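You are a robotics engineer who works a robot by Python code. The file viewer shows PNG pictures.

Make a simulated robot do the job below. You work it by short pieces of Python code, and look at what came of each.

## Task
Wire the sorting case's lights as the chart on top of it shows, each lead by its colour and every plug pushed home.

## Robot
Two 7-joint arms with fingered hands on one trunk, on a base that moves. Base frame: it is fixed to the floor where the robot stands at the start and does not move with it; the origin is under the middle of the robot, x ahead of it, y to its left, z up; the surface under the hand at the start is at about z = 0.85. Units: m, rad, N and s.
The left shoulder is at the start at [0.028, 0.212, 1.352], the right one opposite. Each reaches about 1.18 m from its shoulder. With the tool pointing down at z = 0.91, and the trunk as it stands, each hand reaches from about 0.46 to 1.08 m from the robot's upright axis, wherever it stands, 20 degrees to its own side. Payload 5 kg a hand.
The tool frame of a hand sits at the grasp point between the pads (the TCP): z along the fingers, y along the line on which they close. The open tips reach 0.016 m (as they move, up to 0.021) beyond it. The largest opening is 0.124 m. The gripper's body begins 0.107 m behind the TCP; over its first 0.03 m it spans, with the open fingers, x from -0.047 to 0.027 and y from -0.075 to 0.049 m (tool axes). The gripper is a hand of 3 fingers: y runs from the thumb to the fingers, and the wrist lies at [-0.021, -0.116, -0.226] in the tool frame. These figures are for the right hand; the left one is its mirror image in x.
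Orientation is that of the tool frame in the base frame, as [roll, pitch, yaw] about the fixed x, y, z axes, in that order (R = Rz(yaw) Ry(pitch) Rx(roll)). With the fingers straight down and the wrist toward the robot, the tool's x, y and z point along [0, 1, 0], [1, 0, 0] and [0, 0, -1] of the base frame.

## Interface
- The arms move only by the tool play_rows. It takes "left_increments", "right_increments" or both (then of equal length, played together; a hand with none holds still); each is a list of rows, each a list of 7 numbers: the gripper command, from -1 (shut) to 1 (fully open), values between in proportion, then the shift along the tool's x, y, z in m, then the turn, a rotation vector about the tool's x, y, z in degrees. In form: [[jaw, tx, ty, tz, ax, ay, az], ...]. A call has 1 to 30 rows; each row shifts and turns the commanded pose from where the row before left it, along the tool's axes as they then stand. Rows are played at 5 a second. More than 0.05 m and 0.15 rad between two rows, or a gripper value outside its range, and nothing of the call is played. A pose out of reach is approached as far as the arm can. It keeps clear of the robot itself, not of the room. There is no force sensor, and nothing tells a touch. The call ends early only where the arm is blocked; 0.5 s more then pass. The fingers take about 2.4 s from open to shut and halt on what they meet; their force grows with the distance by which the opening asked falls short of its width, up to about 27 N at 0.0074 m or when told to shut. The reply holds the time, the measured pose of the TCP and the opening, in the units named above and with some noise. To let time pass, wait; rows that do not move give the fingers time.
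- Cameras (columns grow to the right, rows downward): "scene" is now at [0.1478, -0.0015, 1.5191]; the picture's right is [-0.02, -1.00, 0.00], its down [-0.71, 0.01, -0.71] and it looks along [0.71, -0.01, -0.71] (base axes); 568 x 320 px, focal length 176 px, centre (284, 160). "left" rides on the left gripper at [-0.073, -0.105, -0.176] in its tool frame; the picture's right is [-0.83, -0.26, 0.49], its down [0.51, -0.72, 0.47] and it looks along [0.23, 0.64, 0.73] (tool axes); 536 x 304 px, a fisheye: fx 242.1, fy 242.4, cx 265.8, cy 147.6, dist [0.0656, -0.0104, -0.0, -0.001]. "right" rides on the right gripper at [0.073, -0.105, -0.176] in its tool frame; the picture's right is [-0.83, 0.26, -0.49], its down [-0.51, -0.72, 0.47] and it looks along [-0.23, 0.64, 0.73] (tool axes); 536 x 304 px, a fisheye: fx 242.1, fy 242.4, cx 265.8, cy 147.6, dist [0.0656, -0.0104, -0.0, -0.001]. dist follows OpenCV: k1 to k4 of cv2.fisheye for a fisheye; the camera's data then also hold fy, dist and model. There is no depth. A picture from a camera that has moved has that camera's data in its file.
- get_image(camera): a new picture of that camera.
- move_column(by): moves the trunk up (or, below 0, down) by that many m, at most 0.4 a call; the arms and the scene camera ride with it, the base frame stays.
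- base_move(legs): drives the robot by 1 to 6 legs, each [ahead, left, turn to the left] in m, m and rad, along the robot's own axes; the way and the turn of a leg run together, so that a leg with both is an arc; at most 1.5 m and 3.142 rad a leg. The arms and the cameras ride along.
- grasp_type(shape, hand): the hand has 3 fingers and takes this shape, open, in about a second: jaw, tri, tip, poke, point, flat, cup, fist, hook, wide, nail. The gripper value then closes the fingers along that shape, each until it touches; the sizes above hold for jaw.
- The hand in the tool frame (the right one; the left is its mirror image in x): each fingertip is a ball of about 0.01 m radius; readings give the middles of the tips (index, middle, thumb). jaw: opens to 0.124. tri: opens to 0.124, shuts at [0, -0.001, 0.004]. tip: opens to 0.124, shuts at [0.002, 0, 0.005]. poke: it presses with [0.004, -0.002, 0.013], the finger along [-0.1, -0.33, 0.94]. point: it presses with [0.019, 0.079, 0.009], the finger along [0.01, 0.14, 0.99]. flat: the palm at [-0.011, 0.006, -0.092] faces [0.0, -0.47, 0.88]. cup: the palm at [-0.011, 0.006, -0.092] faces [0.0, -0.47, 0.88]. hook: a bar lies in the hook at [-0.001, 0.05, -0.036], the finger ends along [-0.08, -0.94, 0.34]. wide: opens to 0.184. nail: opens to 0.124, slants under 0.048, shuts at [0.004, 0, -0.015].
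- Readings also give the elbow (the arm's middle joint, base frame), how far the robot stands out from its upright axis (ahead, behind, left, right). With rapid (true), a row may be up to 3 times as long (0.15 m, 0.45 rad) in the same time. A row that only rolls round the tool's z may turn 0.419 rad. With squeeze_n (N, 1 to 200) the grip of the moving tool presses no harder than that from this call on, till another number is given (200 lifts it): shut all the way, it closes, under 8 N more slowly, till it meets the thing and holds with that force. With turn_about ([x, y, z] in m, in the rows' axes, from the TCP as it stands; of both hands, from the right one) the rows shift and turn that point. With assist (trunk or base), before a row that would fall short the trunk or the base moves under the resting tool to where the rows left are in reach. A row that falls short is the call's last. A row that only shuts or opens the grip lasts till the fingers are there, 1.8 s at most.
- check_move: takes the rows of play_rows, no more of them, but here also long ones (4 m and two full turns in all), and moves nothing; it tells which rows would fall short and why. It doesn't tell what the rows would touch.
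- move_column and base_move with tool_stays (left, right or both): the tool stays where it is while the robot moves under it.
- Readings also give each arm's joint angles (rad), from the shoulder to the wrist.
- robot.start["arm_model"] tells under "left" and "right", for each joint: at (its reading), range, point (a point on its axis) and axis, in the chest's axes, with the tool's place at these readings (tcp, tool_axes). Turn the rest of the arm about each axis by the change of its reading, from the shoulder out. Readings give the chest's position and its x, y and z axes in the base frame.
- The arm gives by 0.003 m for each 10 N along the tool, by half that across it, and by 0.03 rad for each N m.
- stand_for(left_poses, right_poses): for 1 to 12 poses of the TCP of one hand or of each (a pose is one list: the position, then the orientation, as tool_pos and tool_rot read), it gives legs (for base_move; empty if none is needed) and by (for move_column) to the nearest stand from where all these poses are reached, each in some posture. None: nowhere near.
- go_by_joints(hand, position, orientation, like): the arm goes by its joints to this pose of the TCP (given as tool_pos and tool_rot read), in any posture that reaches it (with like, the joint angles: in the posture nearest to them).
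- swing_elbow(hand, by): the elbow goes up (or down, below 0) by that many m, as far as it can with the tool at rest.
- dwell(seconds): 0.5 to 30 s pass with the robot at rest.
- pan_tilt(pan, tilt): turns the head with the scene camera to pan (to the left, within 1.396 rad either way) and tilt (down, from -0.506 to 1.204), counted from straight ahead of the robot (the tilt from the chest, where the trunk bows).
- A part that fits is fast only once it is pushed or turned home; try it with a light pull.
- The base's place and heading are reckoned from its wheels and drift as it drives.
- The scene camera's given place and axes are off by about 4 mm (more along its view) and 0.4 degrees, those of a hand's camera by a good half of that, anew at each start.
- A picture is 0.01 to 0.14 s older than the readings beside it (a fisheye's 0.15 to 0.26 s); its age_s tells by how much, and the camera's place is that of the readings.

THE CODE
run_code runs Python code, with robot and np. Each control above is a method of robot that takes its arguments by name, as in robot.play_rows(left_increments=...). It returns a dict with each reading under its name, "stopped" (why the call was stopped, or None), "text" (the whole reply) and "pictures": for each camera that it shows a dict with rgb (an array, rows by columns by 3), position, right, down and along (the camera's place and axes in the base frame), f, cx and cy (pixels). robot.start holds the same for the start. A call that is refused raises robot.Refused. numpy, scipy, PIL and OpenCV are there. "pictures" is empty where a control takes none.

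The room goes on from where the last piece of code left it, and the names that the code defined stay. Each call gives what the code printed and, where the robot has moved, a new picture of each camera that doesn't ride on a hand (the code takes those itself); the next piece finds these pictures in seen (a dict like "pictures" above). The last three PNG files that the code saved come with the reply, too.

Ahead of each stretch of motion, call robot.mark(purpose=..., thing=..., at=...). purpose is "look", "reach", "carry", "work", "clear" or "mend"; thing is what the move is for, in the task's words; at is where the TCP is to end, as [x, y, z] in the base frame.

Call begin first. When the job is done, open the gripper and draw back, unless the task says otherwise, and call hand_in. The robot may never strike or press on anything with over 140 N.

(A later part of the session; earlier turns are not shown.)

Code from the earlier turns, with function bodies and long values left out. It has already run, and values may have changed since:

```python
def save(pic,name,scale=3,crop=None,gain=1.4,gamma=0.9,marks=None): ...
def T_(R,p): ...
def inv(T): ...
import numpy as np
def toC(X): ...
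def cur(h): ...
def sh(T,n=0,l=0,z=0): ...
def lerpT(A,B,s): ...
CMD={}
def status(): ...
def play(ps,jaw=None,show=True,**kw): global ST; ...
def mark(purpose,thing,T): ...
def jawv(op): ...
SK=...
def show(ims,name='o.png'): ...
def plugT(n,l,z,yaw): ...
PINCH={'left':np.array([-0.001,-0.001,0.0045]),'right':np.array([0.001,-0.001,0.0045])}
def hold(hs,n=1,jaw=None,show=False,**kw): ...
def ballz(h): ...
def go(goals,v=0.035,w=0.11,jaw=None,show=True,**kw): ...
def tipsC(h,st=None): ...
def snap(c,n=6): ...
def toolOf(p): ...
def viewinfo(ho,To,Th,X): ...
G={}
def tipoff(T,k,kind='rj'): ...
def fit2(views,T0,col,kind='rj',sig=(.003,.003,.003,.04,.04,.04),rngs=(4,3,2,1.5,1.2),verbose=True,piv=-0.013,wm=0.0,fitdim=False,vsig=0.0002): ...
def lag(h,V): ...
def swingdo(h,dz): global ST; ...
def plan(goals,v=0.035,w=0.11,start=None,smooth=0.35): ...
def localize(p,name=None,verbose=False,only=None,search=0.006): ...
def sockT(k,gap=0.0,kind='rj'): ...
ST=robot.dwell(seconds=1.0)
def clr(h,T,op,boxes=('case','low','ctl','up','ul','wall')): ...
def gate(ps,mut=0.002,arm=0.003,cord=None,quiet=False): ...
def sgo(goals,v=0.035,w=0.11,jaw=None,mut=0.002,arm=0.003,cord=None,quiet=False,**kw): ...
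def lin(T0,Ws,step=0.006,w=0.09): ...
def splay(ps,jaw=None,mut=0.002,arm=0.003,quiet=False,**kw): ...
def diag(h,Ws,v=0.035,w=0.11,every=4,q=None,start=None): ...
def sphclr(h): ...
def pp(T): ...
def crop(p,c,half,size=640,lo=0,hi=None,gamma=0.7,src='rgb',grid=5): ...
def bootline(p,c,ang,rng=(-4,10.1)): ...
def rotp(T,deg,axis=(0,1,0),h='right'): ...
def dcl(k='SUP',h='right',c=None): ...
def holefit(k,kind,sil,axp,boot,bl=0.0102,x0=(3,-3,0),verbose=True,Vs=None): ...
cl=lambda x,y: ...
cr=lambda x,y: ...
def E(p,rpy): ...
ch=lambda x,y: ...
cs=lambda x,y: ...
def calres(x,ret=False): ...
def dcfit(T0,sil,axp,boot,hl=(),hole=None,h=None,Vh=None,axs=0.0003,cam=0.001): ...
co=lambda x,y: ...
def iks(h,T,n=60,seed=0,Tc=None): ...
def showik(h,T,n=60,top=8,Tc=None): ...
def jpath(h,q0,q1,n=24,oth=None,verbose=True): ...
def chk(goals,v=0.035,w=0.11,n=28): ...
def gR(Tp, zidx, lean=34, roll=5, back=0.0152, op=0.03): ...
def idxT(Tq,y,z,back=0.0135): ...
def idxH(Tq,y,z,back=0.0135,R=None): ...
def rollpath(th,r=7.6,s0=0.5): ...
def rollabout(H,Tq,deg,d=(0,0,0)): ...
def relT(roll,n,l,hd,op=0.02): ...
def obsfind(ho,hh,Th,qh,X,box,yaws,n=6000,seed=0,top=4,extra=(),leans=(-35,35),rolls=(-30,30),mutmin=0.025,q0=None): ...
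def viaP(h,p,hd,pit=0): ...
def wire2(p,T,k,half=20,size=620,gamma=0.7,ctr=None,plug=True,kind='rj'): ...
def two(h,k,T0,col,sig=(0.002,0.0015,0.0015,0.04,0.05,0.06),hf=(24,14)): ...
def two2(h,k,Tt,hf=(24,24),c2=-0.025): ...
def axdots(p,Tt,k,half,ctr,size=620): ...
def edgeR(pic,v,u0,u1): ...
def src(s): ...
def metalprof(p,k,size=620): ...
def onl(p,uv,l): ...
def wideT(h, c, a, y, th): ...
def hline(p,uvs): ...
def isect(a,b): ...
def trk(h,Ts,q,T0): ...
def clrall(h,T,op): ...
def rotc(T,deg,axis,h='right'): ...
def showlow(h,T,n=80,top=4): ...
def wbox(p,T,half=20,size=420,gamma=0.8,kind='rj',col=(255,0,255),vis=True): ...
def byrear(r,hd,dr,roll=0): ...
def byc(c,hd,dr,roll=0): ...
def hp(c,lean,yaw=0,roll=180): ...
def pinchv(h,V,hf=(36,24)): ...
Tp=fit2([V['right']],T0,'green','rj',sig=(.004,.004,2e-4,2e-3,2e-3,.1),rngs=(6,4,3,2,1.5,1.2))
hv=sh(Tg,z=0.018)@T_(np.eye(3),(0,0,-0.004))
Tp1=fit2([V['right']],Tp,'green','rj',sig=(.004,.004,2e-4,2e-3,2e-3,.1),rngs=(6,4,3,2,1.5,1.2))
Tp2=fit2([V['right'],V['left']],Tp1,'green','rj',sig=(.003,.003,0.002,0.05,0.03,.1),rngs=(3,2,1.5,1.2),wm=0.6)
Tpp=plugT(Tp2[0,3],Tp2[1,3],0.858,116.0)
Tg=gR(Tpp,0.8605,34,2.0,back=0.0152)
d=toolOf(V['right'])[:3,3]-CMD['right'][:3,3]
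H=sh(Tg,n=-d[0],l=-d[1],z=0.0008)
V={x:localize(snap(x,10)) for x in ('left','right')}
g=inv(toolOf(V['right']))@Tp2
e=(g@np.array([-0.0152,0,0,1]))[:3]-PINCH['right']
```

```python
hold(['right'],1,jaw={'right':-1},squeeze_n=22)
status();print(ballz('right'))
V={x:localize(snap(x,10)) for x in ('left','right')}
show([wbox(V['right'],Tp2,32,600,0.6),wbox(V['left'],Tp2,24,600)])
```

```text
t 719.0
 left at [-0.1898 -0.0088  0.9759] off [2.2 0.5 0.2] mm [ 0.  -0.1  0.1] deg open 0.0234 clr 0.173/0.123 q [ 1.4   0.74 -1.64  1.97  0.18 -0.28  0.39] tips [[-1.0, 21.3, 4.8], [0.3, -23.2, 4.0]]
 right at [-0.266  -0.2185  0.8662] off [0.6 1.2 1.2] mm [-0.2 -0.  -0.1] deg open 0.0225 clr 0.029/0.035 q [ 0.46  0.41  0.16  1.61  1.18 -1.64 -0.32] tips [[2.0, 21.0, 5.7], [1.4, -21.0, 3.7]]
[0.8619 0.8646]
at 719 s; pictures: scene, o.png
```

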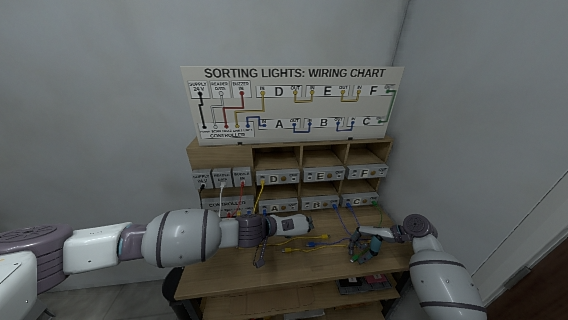

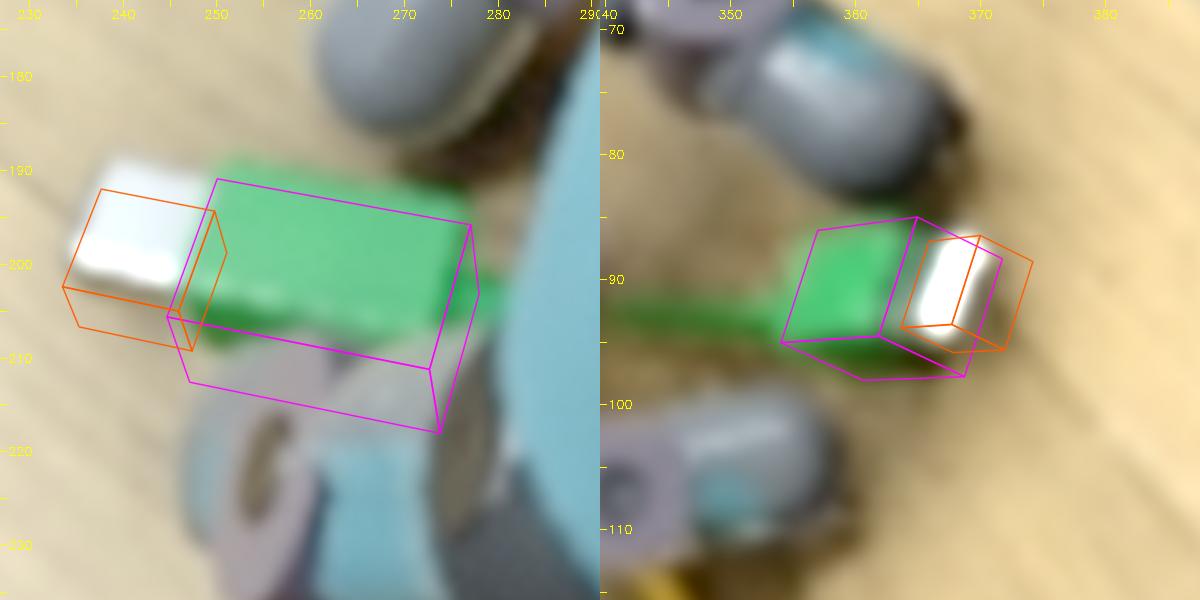

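```python
hold(['right'],4,jaw={'right':-1},squeeze_n=24)
status();print(ballz('right'))
V={x:localize(snap(x,10)) for x in ('left','right')}
show([wbox(V['right'],Tp2,32,600,0.6),wbox(V['left'],Tp2,24,600)])
```

```text
t 720.3
 left at [-0.1911 -0.0068  0.9754] off [ 0.9  2.5 -0.3] mm [-0.1  0.2  0. ] deg open 0.0234 clr 0.173/0.123 q [ 1.4   0.74 -1.64  1.97  0.18 -0.28  0.39] tips [[-1.0, 21.3, 4.8], [0.3, -23.2, 4.0]]
 right at [-0.2656 -0.2184  0.8665] off [0.9 1.4 1.5] mm [-0.1  0.1  0. ] deg open 0.0089 clr 0.030/0.036 q [ 0.46  0.41  0.16  1.62  1.18 -1.65 -0.32] tips [[15.5, 3.8, 2.7], [-6.1, -6.0, -1.0]]
[0.8728 0.8641]
at 721 s; pictures: scene, o.png
```

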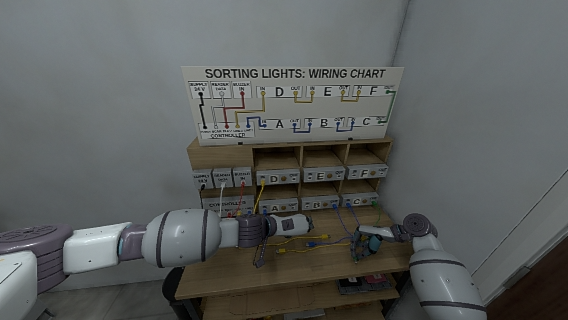

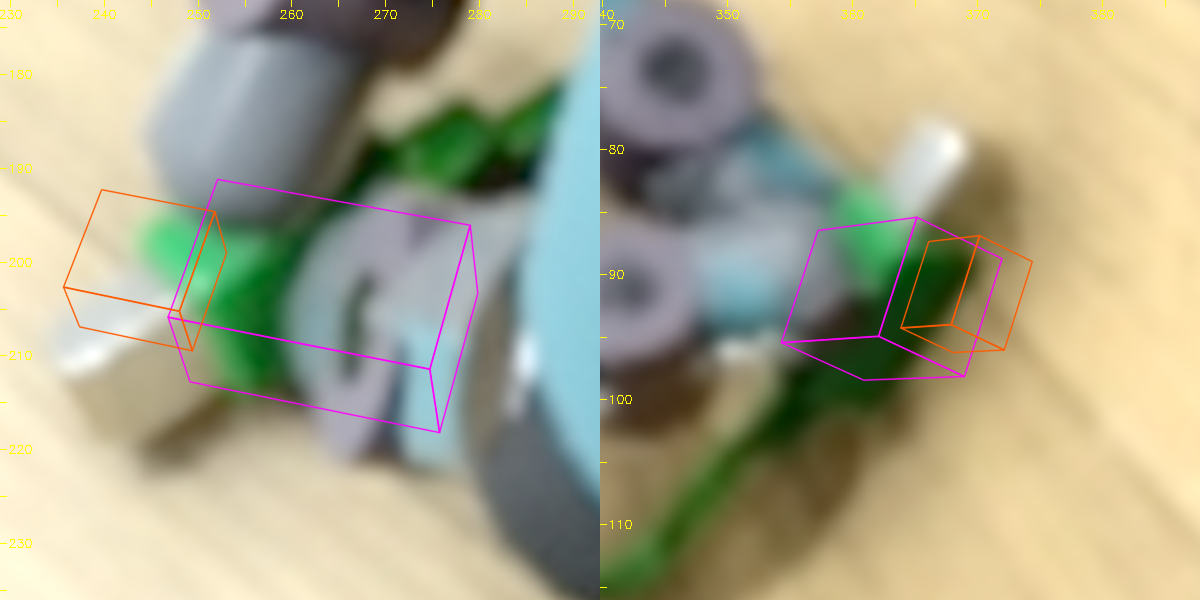

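```python
V={x:localize(snap(x,14)) for x in ('left','right')}
save(V['right'],'r.png',2,gain=1.3)
show([crop(V['right'],(258,205),40,620,gamma=0.55)[0],crop(V['left'],(356,95),30,620,gamma=0.55)[0]])
print(tipsC('right').round(4))
```

```text
[[-0.2683 -0.2037  0.8728]
 [-0.2687 -0.2261  0.8641]]
at 721 s; pictures: r.png, o.png
```

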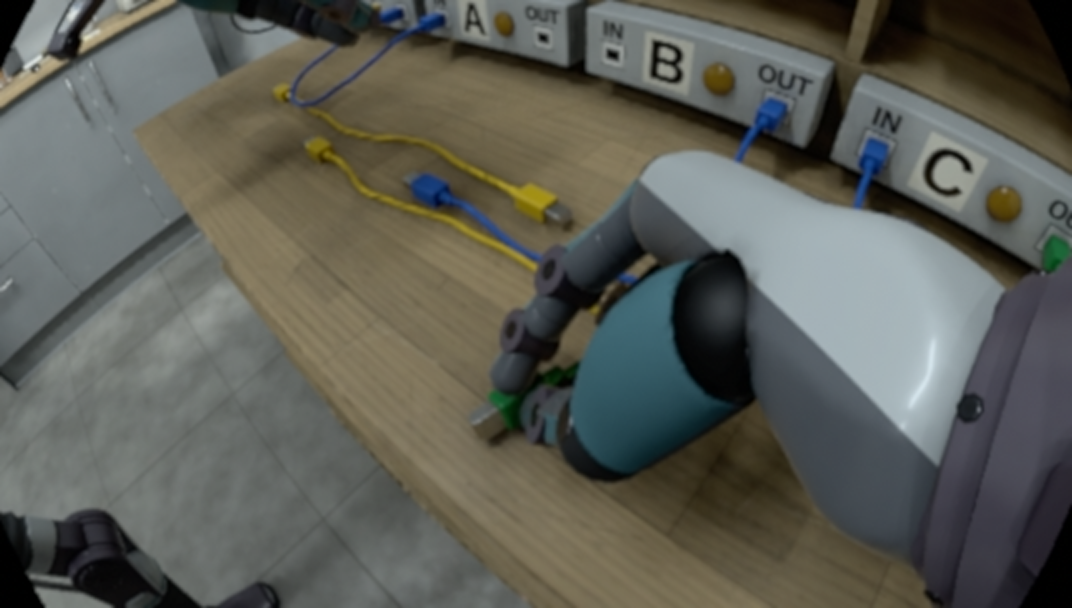

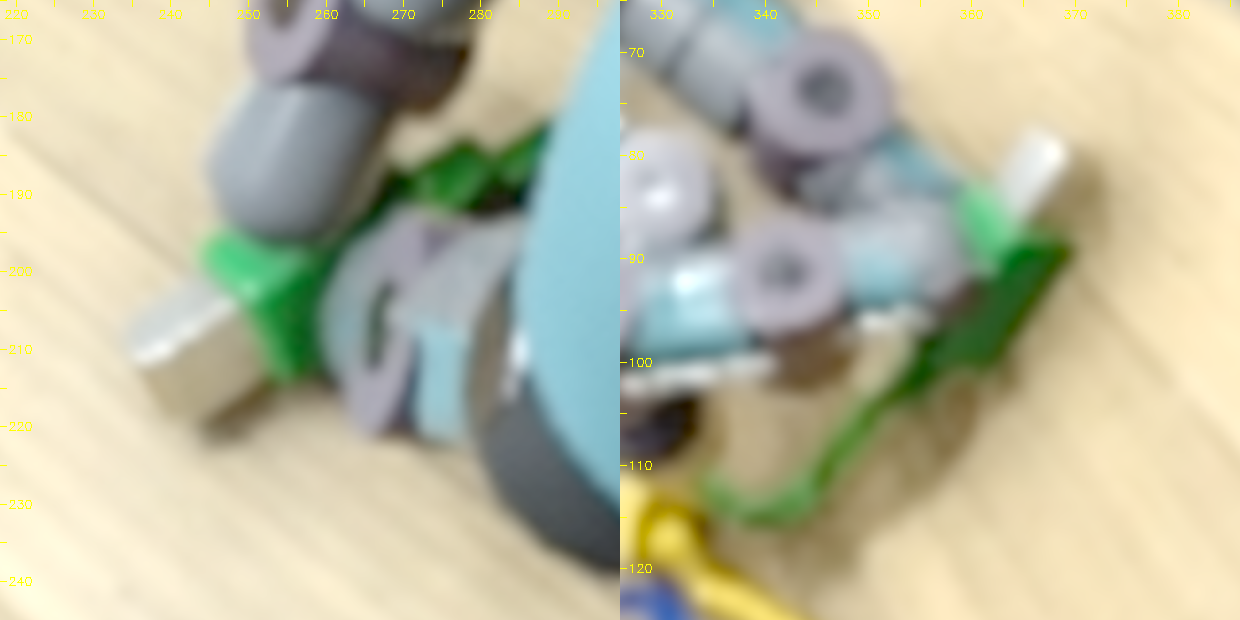

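```python
mark('mend','the green lead',sh(CMD['right'],z=0.003))
hold(['right'],1,jaw={'right':jawv(0.042)})
go({'right':[sh(CMD['right'],z=0.003)]},v=0.003,show=False)
status();print(ballz('right'))
V={x:localize(snap(x,12)) for x in ('left','right')}
save(V['right'],'r.png',2,gain=1.3)
show([crop(V['right'],(258,205),40,620,gamma=0.55)[0],crop(V['left'],(356,95),30,620,gamma=0.55)[0]])
```

```text
t 724.1
 left at [-0.1902 -0.0078  0.9759] off [1.8 1.5 0.2] mm [-0.1  0.   0.1] deg open 0.0234 clr 0.173/0.123 q [ 1.4   0.74 -1.64  1.97  0.18 -0.28  0.39] tips [[-1.0, 21.3, 4.8], [0.3, -23.2, 4.0]]
 right at [-0.2665 -0.2194  0.8661] off [ 0.1  0.4 -1.9] mm [0.  0.  0.1] deg open 0.0429 clr 0.028/0.036 q [ 0.46  0.41  0.16  1.62  1.18 -1.65 -0.32] tips [[1.3, 29.0, 5.4], [-0.2, -32.5, 2.3]]
[0.8613 0.8653]
at 724 s; pictures: scene, r.png, o.png
```

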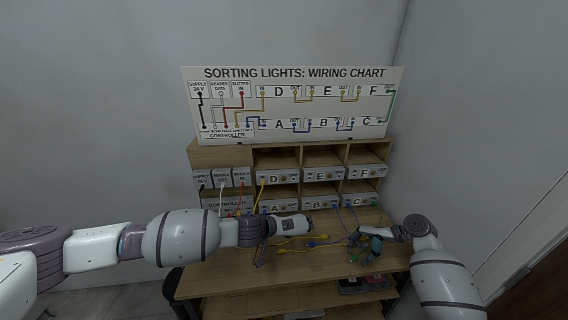

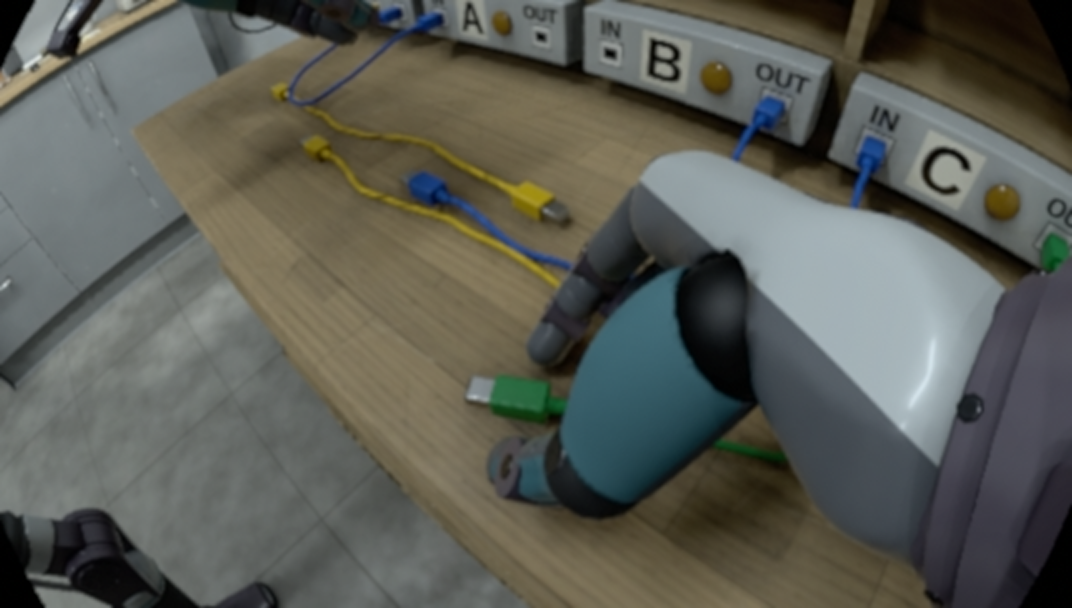

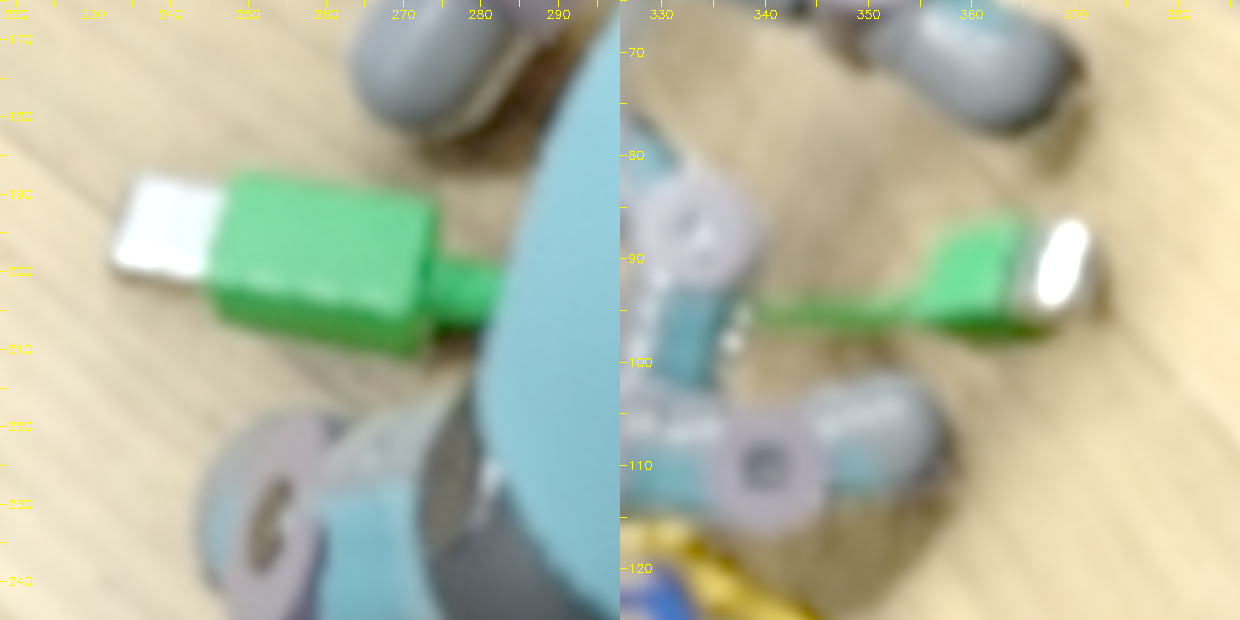

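```python
Tp1=fit2([V['right']],sh(Tpp,l=0.002),'green','rj',sig=(.004,.004,2e-4,2e-3,2e-3,.1),rngs=(6,4,3,2,1.5,1.2))
Tp2=fit2([V['right'],V['left']],Tp1,'green','rj',sig=(.003,.003,0.002,0.03,0.02,.1),rngs=(3,2,1.5,1.2),wm=0.6)
show([wbox(V['right'],Tp2,30,600,0.6),wbox(V['left'],Tp2,22,600)])
print(pp(toolOf(V['right'])),pp(cur('right')),pp(CMD['right']))
IDX=np.array([0.003,0.0155,0.0052,1]);THB=np.array([-0.0005,-0.0175,0.003,1])
def ballsIn(T,Tp):
    g=inv(Tp)@T;return ((g@IDX)[:3]*1000).round(1),((g@THB)[:3]*1000).round(1)
hd=pp(Tp2)[1][2];Tpp=plugT(Tp2[0,3],Tp2[1,3],0.858,hd)
print('now',ballsIn(cur('right'),Tpp))
for rl,dy in [(2,0),(-1,-5),(-2,-6),(-2,-8)]:
    T=rotp(gR(Tpp,0.8615,31,rl,back=0.0155),dy,(0,0,1));print(rl,dy,pp(T),ballsIn(T,Tpp),clrall('right',T,0.016),clrall('right',T,0.03))
```

```text
plug [-0.2751 -0.2002  0.8579] rpy [ -0.    0.  118.4] d [ 0.5 -2.5 -0.1] sd [0.2 0.3 0.2] [0.1 0.1 0.7] n [70] mad px 0.19 
plug [-0.2752 -0.2004  0.8579] rpy [ -3.    1.1 118. ] d [-0.2  0.3  0.2] sd [0.2 0.2 0.3] [1.3 0.8 0.5] n [100, 19] mad px 0.12 
(array([-0.267, -0.219,  0.867]), array([-178.,  -34.,  115.])) (array([-0.266, -0.219,  0.866]), array([-178.,  -34.,  115.])) (array([-0.267, -0.22 ,  0.868]), array([-178.,  -34.,  115.]))
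now (array([-16. , -14.4,   4.9]), array([-19. ,  18.7,   6. ]))
2 0 (array([-0.265, -0.216,  0.865]), array([-178.,  -31.,  117.])) (array([-13.4, -16.5,   4. ]), array([-17.6,  16.5,   5.2])) {'table': -0.002, 'wall': 0.144, 'frame': 0.185} {'table': -0.002, 'wall': 0.144, 'frame': 0.185}
-1 -5 (array([-0.266, -0.217,  0.864]), array([179., -31., 114.])) (array([-14.9, -16.6,   3.5]), array([-16.1,  16.6,   3. ])) {'table': -0.002, 'wall': 0.143, 'frame': 0.174} {'table': -0.002, 'wall': 0.143, 'frame': 0.174}
-2 -6 (array([-0.266, -0.217,  0.864]), array([178., -31., 113.])) (array([-15.2, -16.6,   3.3]), array([-15.8,  16.6,   2.3])) {'table': -0.003, 'wall': 0.142, 'frame': 0.171} {'table': -0.003, 'wall': 0.142, 'frame': 0.171}
-2 -8 (array([-0.266, -0.217,  0.864]), array([178., -31., 111.])) (array([-15.7, -16.6,   3.3]), array([-15.2,  16.6,   2.3])) {'table': -0.003, 'wall': 0.143, 'frame': 0.169} {'table': -0.003, 'wall': 0.143, 'frame': 0.169}
at 724 s; pictures: o.png
```

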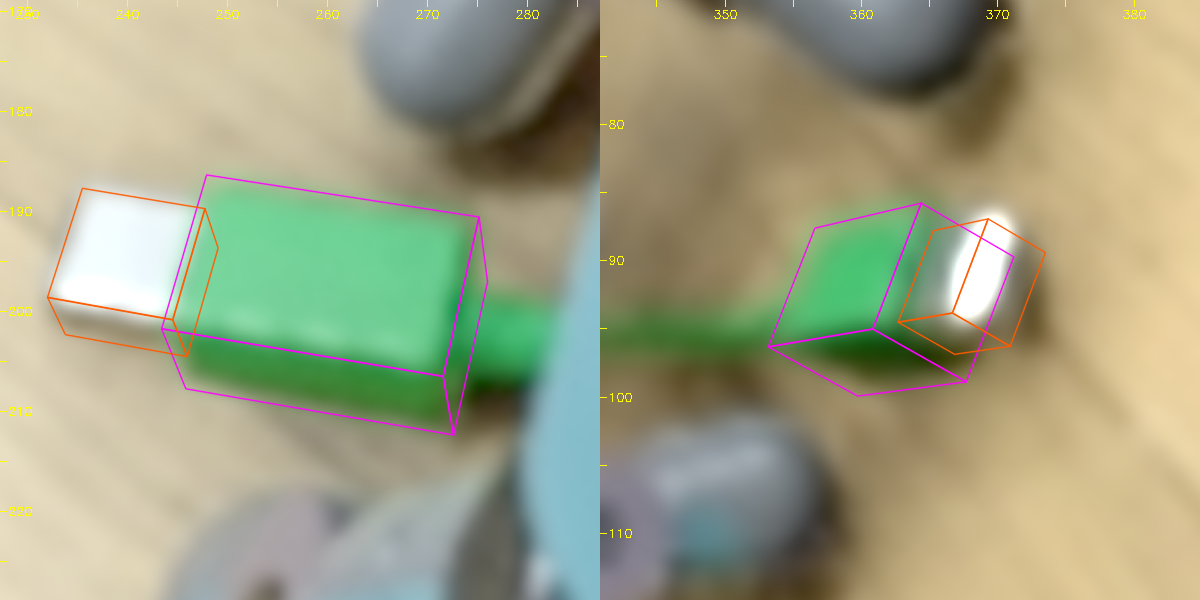

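```python
Tg=rotp(gR(Tpp,0.8618,31,-0.4,back=0.0155),-6.5,(0,0,1));print(ballsIn(Tg,Tpp))
d=toolOf(V['right'])[:3,3]-CMD['right'][:3,3]
H=sh(Tg,n=-d[0],l=-d[1],z=0.0005)
mark('reach','the green lead',H)
splay({'right':lin(CMD['right'],[sh(lerpT(CMD['right'],H,0.5),z=0.003),sh(H,z=0.003),H],0.003,0.04)},jaw={'right':jawv(0.027)})
status();print(ballz('right'))
V={x:localize(snap(x,10)) for x in ('left','right')}
Tp3=fit2([V['right'],V['left']],Tp2,'green','rj',sig=(.003,.003,0.002,0.03,0.02,.1),rngs=(3,2,1.5,1.2),wm=0.6)
print(ballsIn(toolOf(V['right']),Tp3))
show([wbox(V['right'],Tp3,32,600,0.6),wbox(V['left'],Tp3,24,600)])
```

```text
(array([-15.3, -16.6,   3.9]), array([-15.7,  16.6,   3.7]))
rows 7 {'right': [0.028, 0.034, 0.357, 0.0]} mut 0.215 cord {'right': 0.042} OK
t 725.8
 left at [-0.1906 -0.0079  0.9748] off [ 1.4  1.4 -0.9] mm [-0.  -0.1  0.2] deg open 0.0234 clr 0.172/0.122 q [ 1.4   0.74 -1.64  1.97  0.18 -0.28  0.39] tips [[-1.0, 21.3, 4.8], [0.3, -23.2, 4.0]]
 right at [-0.2624 -0.2192  0.8672] off [ 3.  -1.5  2. ] mm [ 0.1 -0.   0.3] deg open 0.0266 clr 0.038/0.036 q [ 0.41  0.39  0.18  1.69  1.12 -1.57 -0.29] tips [[2.3, 23.1, 5.5], [1.9, -22.5, 3.2]]
[0.8637 0.8654]
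plug [-0.2749 -0.2002  0.858 ] rpy [ -3.9   0.7 117.7] d [-0.  -0.3  0. ] sd [0.2 0.2 0.3] [1.6 0.7 0.5] n [77, 20] mad px 0.13 
(array([-16.3, -17.5,   4.4]), array([-16.7,  15.7,   6.6]))
at 726 s; pictures: scene, o.png
```

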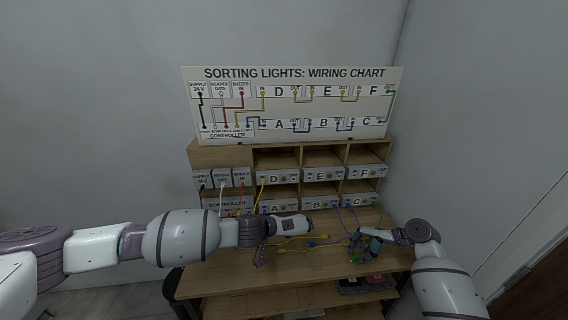

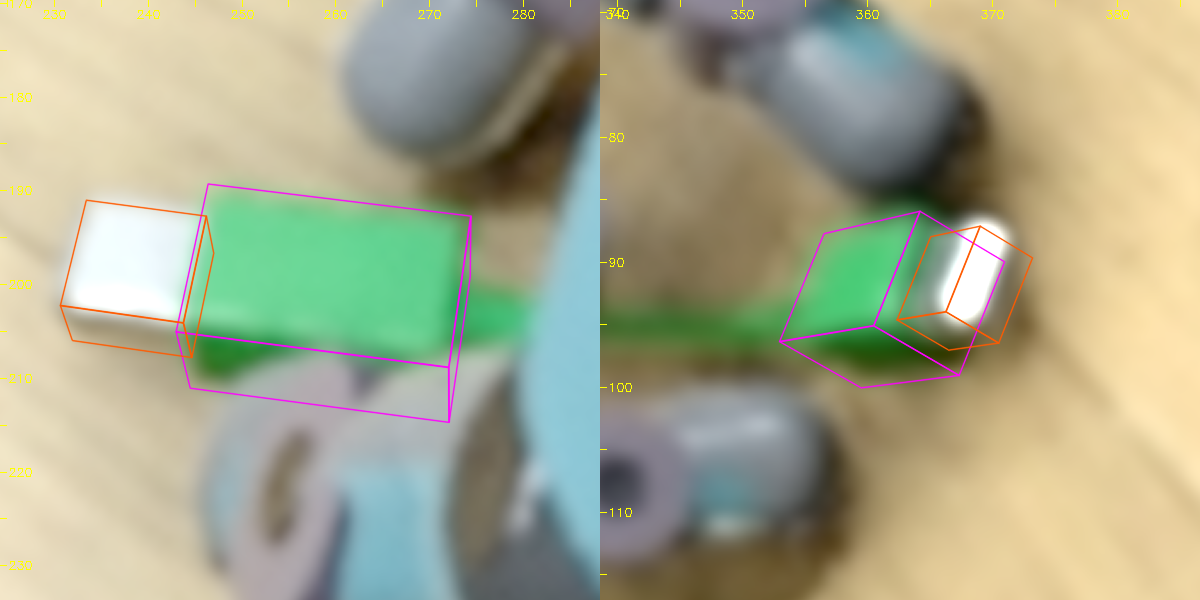

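```python
go({'right':[sh(CMD['right'],z=0.0016,n=0.0008)]},v=0.003,show=False)
status();print(ballz('right'))
hold(['right'],1,jaw={'right':-1},squeeze_n=9)
status();print(ballz('right'))
V={x:localize(snap(x,10)) for x in ('left','right')}
show([wbox(V['right'],Tp3,32,600,0.6),wbox(V['left'],Tp3,24,600)])
```

```text
t 726.5
 left at [-0.1905 -0.0078  0.9747] off [ 1.5  1.5 -1. ] mm [-0.  -0.1  0.2] deg open 0.0234 clr 0.172/0.122 q [ 1.4   0.74 -1.64  1.97  0.18 -0.28  0.39] tips [[-1.0, 21.3, 4.8], [0.3, -23.2, 4.0]]
 right at [-0.263  -0.2174  0.8662] off [ 1.6  0.4 -0.6] mm [ 0.2 -0.   0.4] deg open 0.0270 clr 0.039/0.036 q [ 0.42  0.39  0.18  1.69  1.12 -1.57 -0.29] tips [[2.3, 23.1, 5.5], [0.8, -24.3, 4.3]]
[0.8627 0.8629]
t 728.2
 left at [-0.1906 -0.008   0.9752] off [ 1.4  1.3 -0.5] mm [-0.  -0.1  0.2] deg open 0.0234 clr 0.172/0.122 q [ 1.4   0.74 -1.64  1.97  0.18 -0.28  0.39] tips [[-1.0, 21.3, 4.8], [0.3, -23.2, 4.0]]
 right at [-0.2638 -0.2176  0.8667] off [ 0.8  0.2 -0.1] mm [ 0.1 -0.   0.3] deg open 0.0118 clr 0.038/0.036 q [ 0.41  0.39  0.18  1.69  1.12 -1.57 -0.29] tips [[3.3, 13.0, 5.4], [1.9, -18.3, 4.2]]
[0.8638 0.864 ]
at 728 s; pictures: scene, o.png
```

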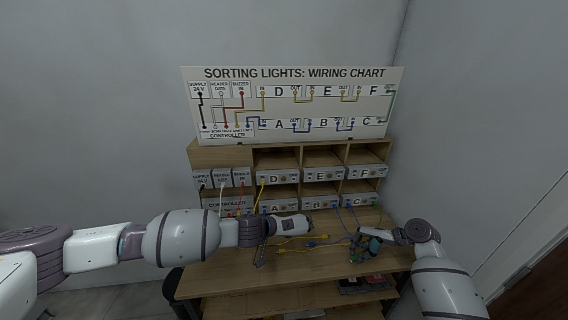

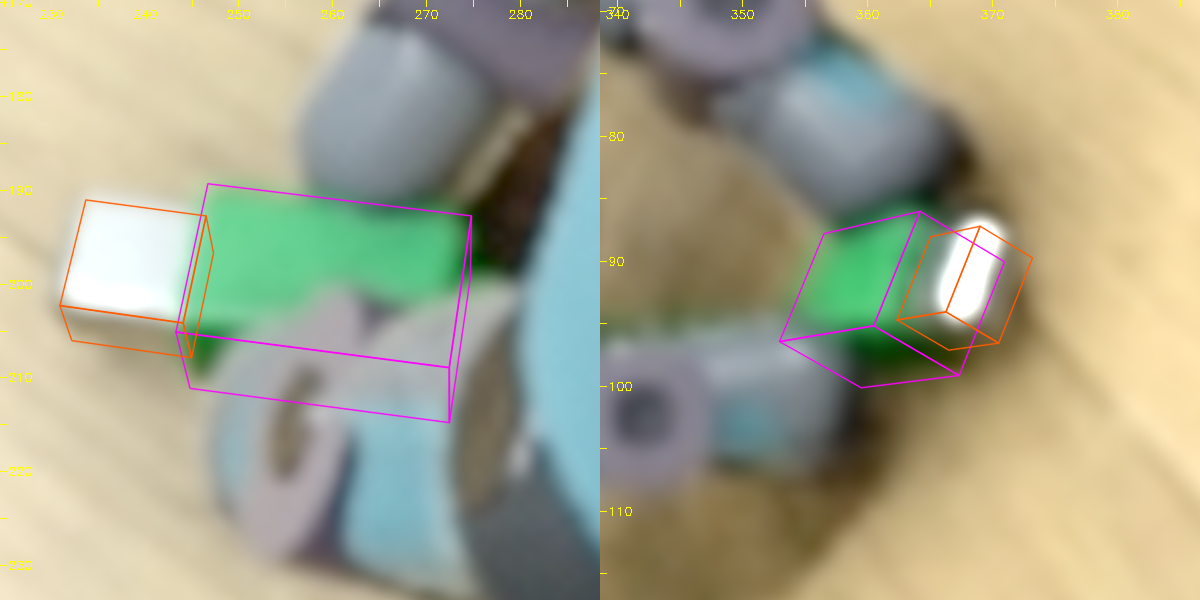

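```python
Tq=fit2([V['right'],V['left']],Tp3,'green','rj',sig=(.002,.002,0.001,0.02,0.02,.05),rngs=(2,1.5,1.2),wm=0.6)
Tq=plugT(Tq[0,3],Tq[1,3],Tq[2,3],pp(Tq)[1][2])
G['right']=inv(toolOf(V['right']))@Tq;print(G['right'].round(3))
Ps=[byc((-0.264,-0.22,0.882),114,0),byc((-0.228,-0.25,0.945),88,-5),byc((-0.165,-0.31,1.015),50,-8),byc((-0.10,-0.385,1.065),18,-5),sh(sockT('Fout',0.014),l=0.004)]
Ws=[P@inv(G['right']) for P in Ps]
Tend=sockT('Fout',-0.012)@inv(G['right']);print(pp(Tend),np.round(clr('right',Tend,0.012),4),np.round(clr('right',Tend,0.024),4))
qh=diag('right',Ws,v=0.025,w=0.1,every=4)
X=np.array([-0.004,*SK['Fout']])
ex=[(-0.08,-0.44,1.06,0.02),(-0.11,-0.44,1.02,0.03),(-0.12,-0.42,0.96,0.04),(-0.09,-0.42,0.91,0.03)]
O=obsfind('left','right',sockT('Fout',0.002)@inv(G['right']),qh,X,[(-0.2,-0.03),(-0.42,-0.15),(0.93,1.15)],(-50,70),n=5000,extra=ex,leans=(-60,30),rolls=(-70,20))
```

```text
plug [-0.2751 -0.1999  0.8584] rpy [ -4.1   0.5 117.3] d [0.4 0.1 0.3] sd [0.2 0.2 0.3] [1.1 0.8 0.6] n [61, 16] mad px 0.11 
[[ 0.853 -0.084  0.515  0.013]
 [-0.1   -0.995  0.003 -0.004]
 [ 0.512 -0.054 -0.857  0.017]
 [ 0.     0.     0.     1.   ]]
(array([-0.02 , -0.442,  1.085]), array([180., -31.,  -6.])) [0.0055 4.     0.2187] [0.0049 4.     0.2188]
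0 [-0.26 -0.22  0.87] [ 0.41  0.39  0.18  1.69  1.13 -1.57 -0.3 ] j6 0.44 arm 0.038 elb [-0.73 -0.27  0.93]
4 [-0.26 -0.23  0.89] [ 0.42  0.39  0.21  1.73  1.1  -1.57 -0.2 ] j6 0.44 arm 0.032 elb [-0.73 -0.27  0.93]
8 [-0.23 -0.25  0.94] [ 0.42  0.35  0.3   1.84  0.96 -1.51  0.11] j6 0.50 arm 0.027 elb [-0.73 -0.25  0.92]
12 [-0.2  -0.29  0.98] [ 0.44  0.29  0.35  1.93  0.71 -1.45  0.42] j6 0.56 arm 0.041 elb [-0.71 -0.23  0.91]
16 [-0.17 -0.32  1.02] [ 0.51  0.22  0.34  1.98  0.37 -1.45  0.72] j4 0.53 arm 0.068 elb [-0.68 -0.2   0.91]
20 [-0.12 -0.37  1.06] [ 0.65  0.17  0.28  1.92 -0.03 -1.5   0.98] j6 0.51 arm 0.100 elb [-0.61 -0.18  0.94]
24 [-0.07 -0.42  1.08] [ 0.84  0.15  0.21  1.7  -0.39 -1.56  1.21] j6 0.44 arm 0.117 elb [-0.54 -0.18  0.98]
28 [-0.05 -0.44  1.08] [ 0.93  0.14  0.19  1.56 -0.51 -1.59  1.31] j6 0.42 arm 0.114 elb [-0.51 -0.18  1.01]
3.59 (array([-0.03 , -0.392,  0.968]), array([117.,  14.,  39.])) {'J': np.float64(3.59), 'D': np.float64(0.286), 'dir': array([-0.74,  0.56, -0.37]), 'los': np.float64(0.005), 'uv': array([265.,  99.]), 'free': 36, 'mut': np.float64(0.026), 'env': np.float64(0.029), 'cord': 0.045, 'ind': np.float64(1.0)} ik 0.0 mut 0.049 lim 0.02
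21.02 (array([-0.03 , -0.362,  0.993]), array([116.,  -0.,  70.])) {'J': np.float64(3.48), 'D': np.float64(0.275), 'dir': array([-0.88,  0.29, -0.38]), 'los': np.float64(0.0062), 'uv': array([294., 100.]), 'free': 59, 'mut': np.float64(0.026), 'env': np.float64(0.031), 'cord': 0.067, 'ind': np.float64(1.0)} ik 0.0526 mut 0.006 lim 0.0
24.94 (array([-0.031, -0.361,  0.966]), array([122.,  13.,  70.])) {'J': np.float64(3.41), 'D': np.float64(0.274), 'dir': array([-0.89,  0.3 , -0.34]), 'los': np.float64(0.0052), 'uv': array([304.,  76.]), 'free': 76, 'mut': np.float64(0.025), 'env': np.float64(0.031), 'cord': 0.052, 'ind': np.float64(1.0)} ik 0.0718 mut 0.018 lim 0.0
25.61 (array([-0.034, -0.371,  0.953]), array([127.,   0.,  61.])) {'J': np.float64(3.38), 'D': np.float64(0.284), 'dir': array([-0.86,  0.37, -0.36]), 'los': np.float64(0.0051), 'uv': array([256.,  70.]), 'free': 47, 'mut': np.float64(0.026), 'env': np.float64(0.026), 'cord': 0.045, 'ind': np.float64(1.0)} ik 0.0741 mut 0.029 lim 0.0
at 728 s; pictures: none, as the robot has not moved
```

```python
Th=sockT('Fout',0.002)@inv(G['right'])
O=obsfind('left','right',Th,qh,X,[(-0.16,-0.03),(-0.34,-0.2),(0.95,1.12)],(-25,35),n=5000,extra=ex,leans=(-50,30),rolls=(-75,0),top=5)
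```

```text
3.67 (array([-0.03 , -0.339,  0.953]), array([135.,   1.,  27.])) {'J': np.float64(3.67), 'D': np.float64(0.313), 'dir': array([-0.58,  0.78, -0.23]), 'los': np.float64(0.0051), 'uv': array([243.,  76.]), 'free': 33, 'mut': np.float64(0.067), 'env': np.float64(0.025), 'cord': 0.029, 'ind': np.float64(0.96)} ik 0.0 mut 0.088 lim 0.35
3.73 (array([-0.03 , -0.34 ,  0.953]), array([132.,   3.,  30.])) {'J': np.float64(3.71), 'D': np.float64(0.314), 'dir': array([-0.59,  0.76, -0.26]), 'los': np.float64(0.0051), 'uv': array([252.,  77.]), 'free': 39, 'mut': np.float64(0.067), 'env': np.float64(0.026), 'cord': 0.026, 'ind': np.float64(0.97)} ik 0.0001 mut 0.09 lim 0.33
3.75 (array([-0.03 , -0.328,  0.953]), array([136.,  -2.,  28.])) {'J': np.float64(3.75), 'D': np.float64(0.32), 'dir': array([-0.58,  0.79, -0.22]), 'los': np.float64(0.005), 'uv': array([243.,  75.]), 'free': 34, 'mut': np.float64(0.073), 'env': np.float64(0.025), 'cord': 0.027, 'ind': np.float64(0.96)} ik 0.0 mut 0.088 lim 0.38
3.76 (array([-0.031, -0.333,  0.958]), array([134.,  -2.,  28.])) {'J': np.float64(3.74), 'D': np.float64(0.319), 'dir': array([-0.58,  0.78, -0.24]), 'los': np.float64(0.005), 'uv': array([244.,  82.]), 'free': 31, 'mut': np.float64(0.07), 'env': np.float64(0.026), 'cord': 0.031, 'ind': np.float64(0.96)} ik 0.0001 mut 0.089 lim 0.37
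3.77 (array([-0.03 , -0.34 ,  0.953]), array([129.,   3.,  33.])) {'J': np.float64(3.75), 'D': np.float64(0.316), 'dir': array([-0.62,  0.73, -0.29]), 'los': np.float64(0.005), 'uv': array([259.,  78.]), 'free': 44, 'mut': np.float64(0.065), 'env': np.float64(0.026), 'cord': 0.025, 'ind': np.float64(0.97)} ik 0.0001 mut 0.091 lim 0.3
at 728 s; pictures: none, as the robot has not moved
```

```python
Lo=sh(O[2],n=-0.004,z=0.004);print(viewinfo('left',Lo,Th,X))
L0=CMD['left']
Lw=[L0,L0,lerpT(L0,Lo,0.12),sh(lerpT(L0,Lo,0.6),n=-0.02,z=0.02),Lo]
ps=plan({'right':Ws,'left':Lw},0.025,0.1);gate(ps);r=chk({'right':Ws,'left':Lw},0.025,0.1)
for P in Ps:
    r=(P@np.array([-0.0255,0,0,1]))[:3];print('chord %.3f'%np.linalg.norm(r-[-0.0255,-0.44,0.897]))
```

```text
{'uv': array([243.04665032,  78.70960248]), 'free': np.float64(31.20610809326172), 'los': np.float64(0.004917240200364253), 'dist': np.float64(0.3213142802956498), 'dir': array([-0.5845937 ,  0.78483754, -0.20562159])}
rows 34 {'right': [0.027, 0.012, 0.421, 0.0], 'left': [0.054, 0.03, 0.384, 0.0]} mut 0.083 cord {'right': 0.044, 'left': 0.035} OK
every row is in reach
left fingertips at the last pose, as now bent (base frame): [[0.922, -0.306, 0.967], [0.9, -0.247, 0.995], [0.906, -0.277, 0.938]]
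right fingertips at the last pose, as now bent (base frame): [[0.92, -0.412, 1.081], [0.871, -0.394, 1.133], [0.918, -0.381, 1.081]]
chord 0.313
chord 0.274
chord 0.223
chord 0.195
chord 0.182
at 728 s; pictures: scene
```

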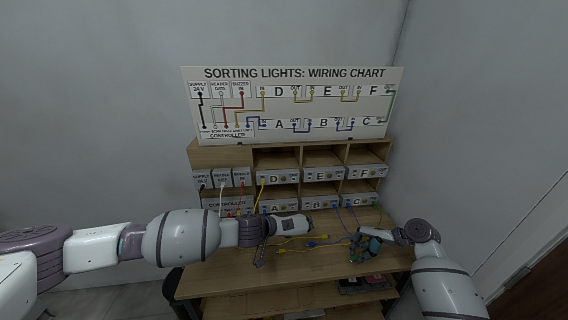

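```python
mark('carry','the green lead',Ws[-1])
n1=int(len(ps['right'])*0.45)
play({h:ps[h][:n1+1] for h in ps},show=False,squeeze_n=13);status();print(sphclr('right'))
V={x:localize(snap(x,4)) for x in ('left','right')}
save(V['left'],'l.png',2,gain=1.3);show([wbox(V['right'],toolOf(V['right'])@G['right'],32,600,0.6),wbox(V['left'],toolOf(V['right'])@G['right'],24,600)])
```

```text
t 731.7
 left at [-0.1756 -0.04    0.9722] off [ 0.8  0.8 -1.7] mm [ 0.  -0.  -0.1] deg open 0.0234 clr 0.167/0.119 q [ 1.37  0.67 -1.6   1.9   0.2  -0.28  0.42] tips [[-1.0, 21.3, 4.8], [0.3, -23.2, 4.0]]
 right at [-0.1778 -0.3049  1.0072] off [ 1.4  1.6 -2.1] mm [-0.2  0.   0.3] deg open 0.0101 clr 0.058/0.104 q [ 0.48  0.23  0.35  1.97  0.49 -1.44  0.61] tips [[2.4, 14.0, 4.7], [1.9, -18.3, 4.2]]
[304. 267. 219. 195. 117.  92.  98.  58. 134. 104.]
at 732 s; pictures: scene, l.png, o.png
```

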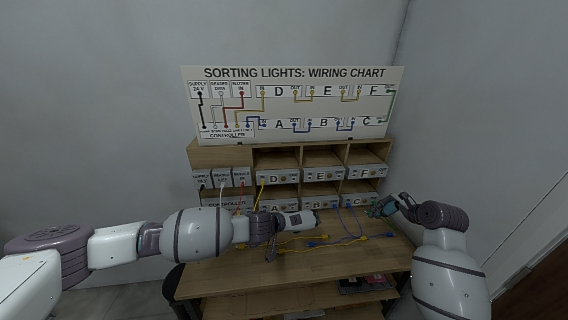

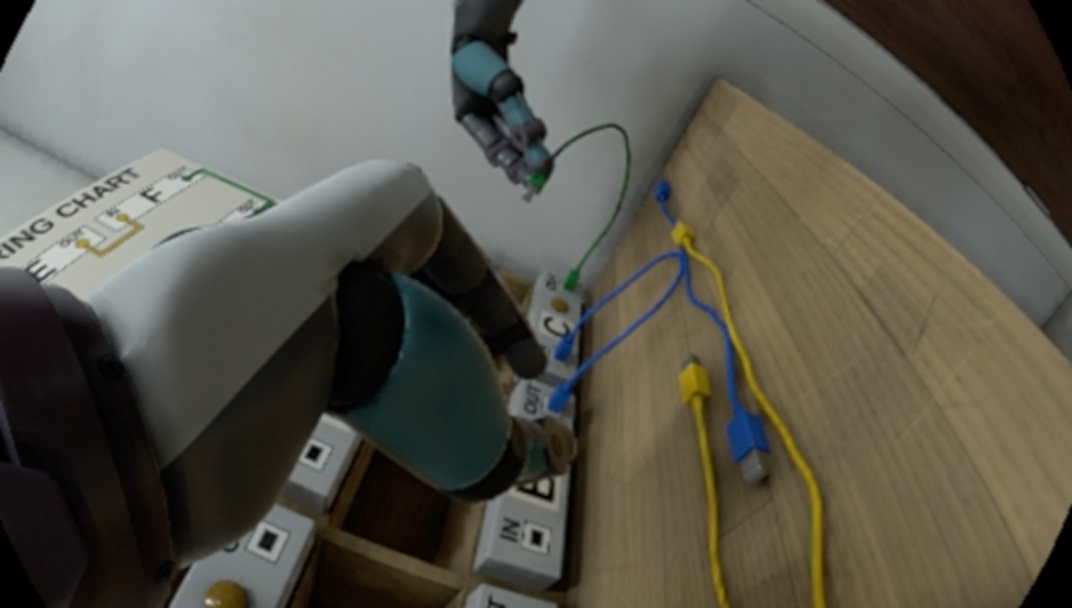

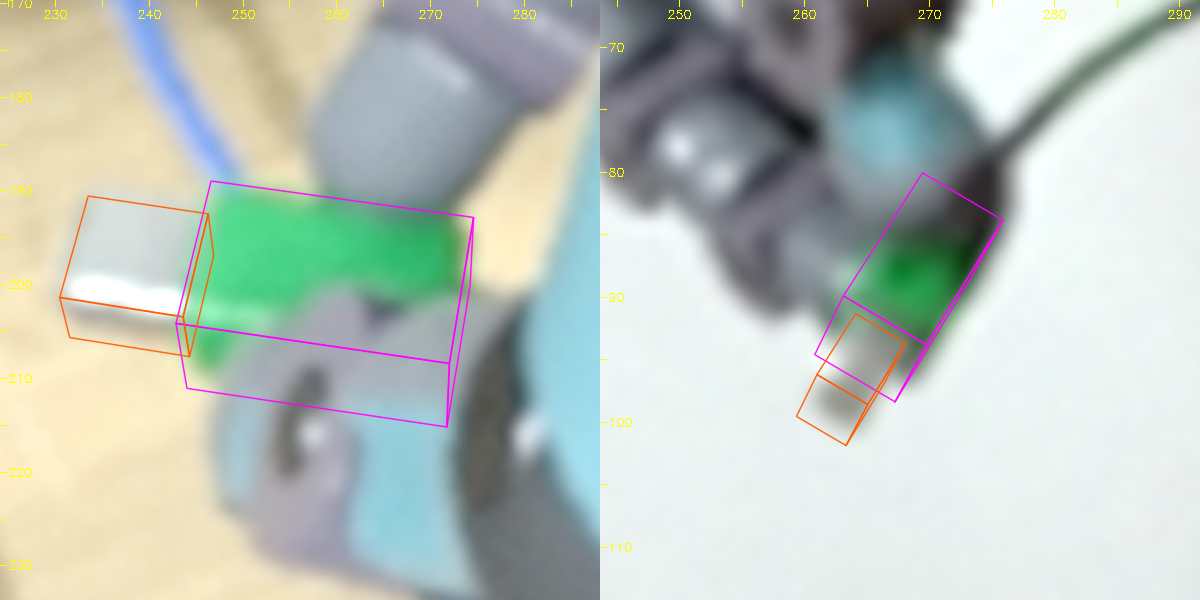

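```python
play({h:ps[h][n1:] for h in ps},show=False,squeeze_n=16);status();print(sphclr('right'),sphclr('left'))
V={x:localize(snap(x,12),verbose=True) for x in ('left','right')}
print('lag',lag('right',V),lag('left',V))
Tq=fit2([V['right'],V['left']],toolOf(V['right'])@G['right'],'green','rj',sig=(.002,.002,0.0015,0.04,0.04,.05),rngs=(3,2,1.5,1.2),wm=0.6);print(tipoff(Tq,'Fout','rj'))
save(V['left'],'l.png',2,gain=1.3);save(V['right'],'r.png',2,gain=1.3)
show([wire2(V['right'],Tq,'Fout',34,ctr=np.array([-0.02,*SK['Fout']])),wire2(V['left'],Tq,'Fout',26,ctr=np.array([-0.02,*SK['Fout']]))])
```

```text
t 735.6
 left at [-0.0335 -0.3279  0.9578] off [0.5 0.5 0.5] mm [ 0.  -0.2  0.1] deg open 0.0234 clr 0.051/0.029 q [ 1.32 -0.02 -1.42  0.95  0.42  0.    0.63] tips [[-1.0, 21.3, 4.8], [0.3, -23.2, 4.0]]
 right at [-0.0458 -0.4376  1.0842] off [-0.  -0.1 -0.7] mm [-0.2  0.2  0.2] deg open 0.0090 clr 0.115/0.012 q [ 0.91  0.22  0.1   1.57 -0.43 -1.62  1.39] tips [[3.1, 14.5, 6.2], [1.9, -18.3, 4.2]]
[300. 261. 175. 184. 147. 133. 148. 117. 135. 115.] [439. 323. 205. 194. 144. 119. 113. 116.  51.  62.]
left cFout Fo Co | dropped  [ 2.1  0.3 -0.4 -0.1  0.3 -0.1] e 1.1
right  | dropped  [0. 0. 0. 0. 0. 0.] e 0.0
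lag [-0.8  0.5 -1. ] [-0.2 -0.2 -0.9]
plug [-0.0268 -0.4362  1.0756] rpy [-1.  -3.3 -2.8] d [-0.1 -0.1 -1.2] sd [0.2 0.5 0.4] [2.1 1.1 1.2] n [45, 9] mad px 0.05 
[-14.87   3.15  -0.81]
at 736 s; pictures: scene, l.png, r.png, o.png
```

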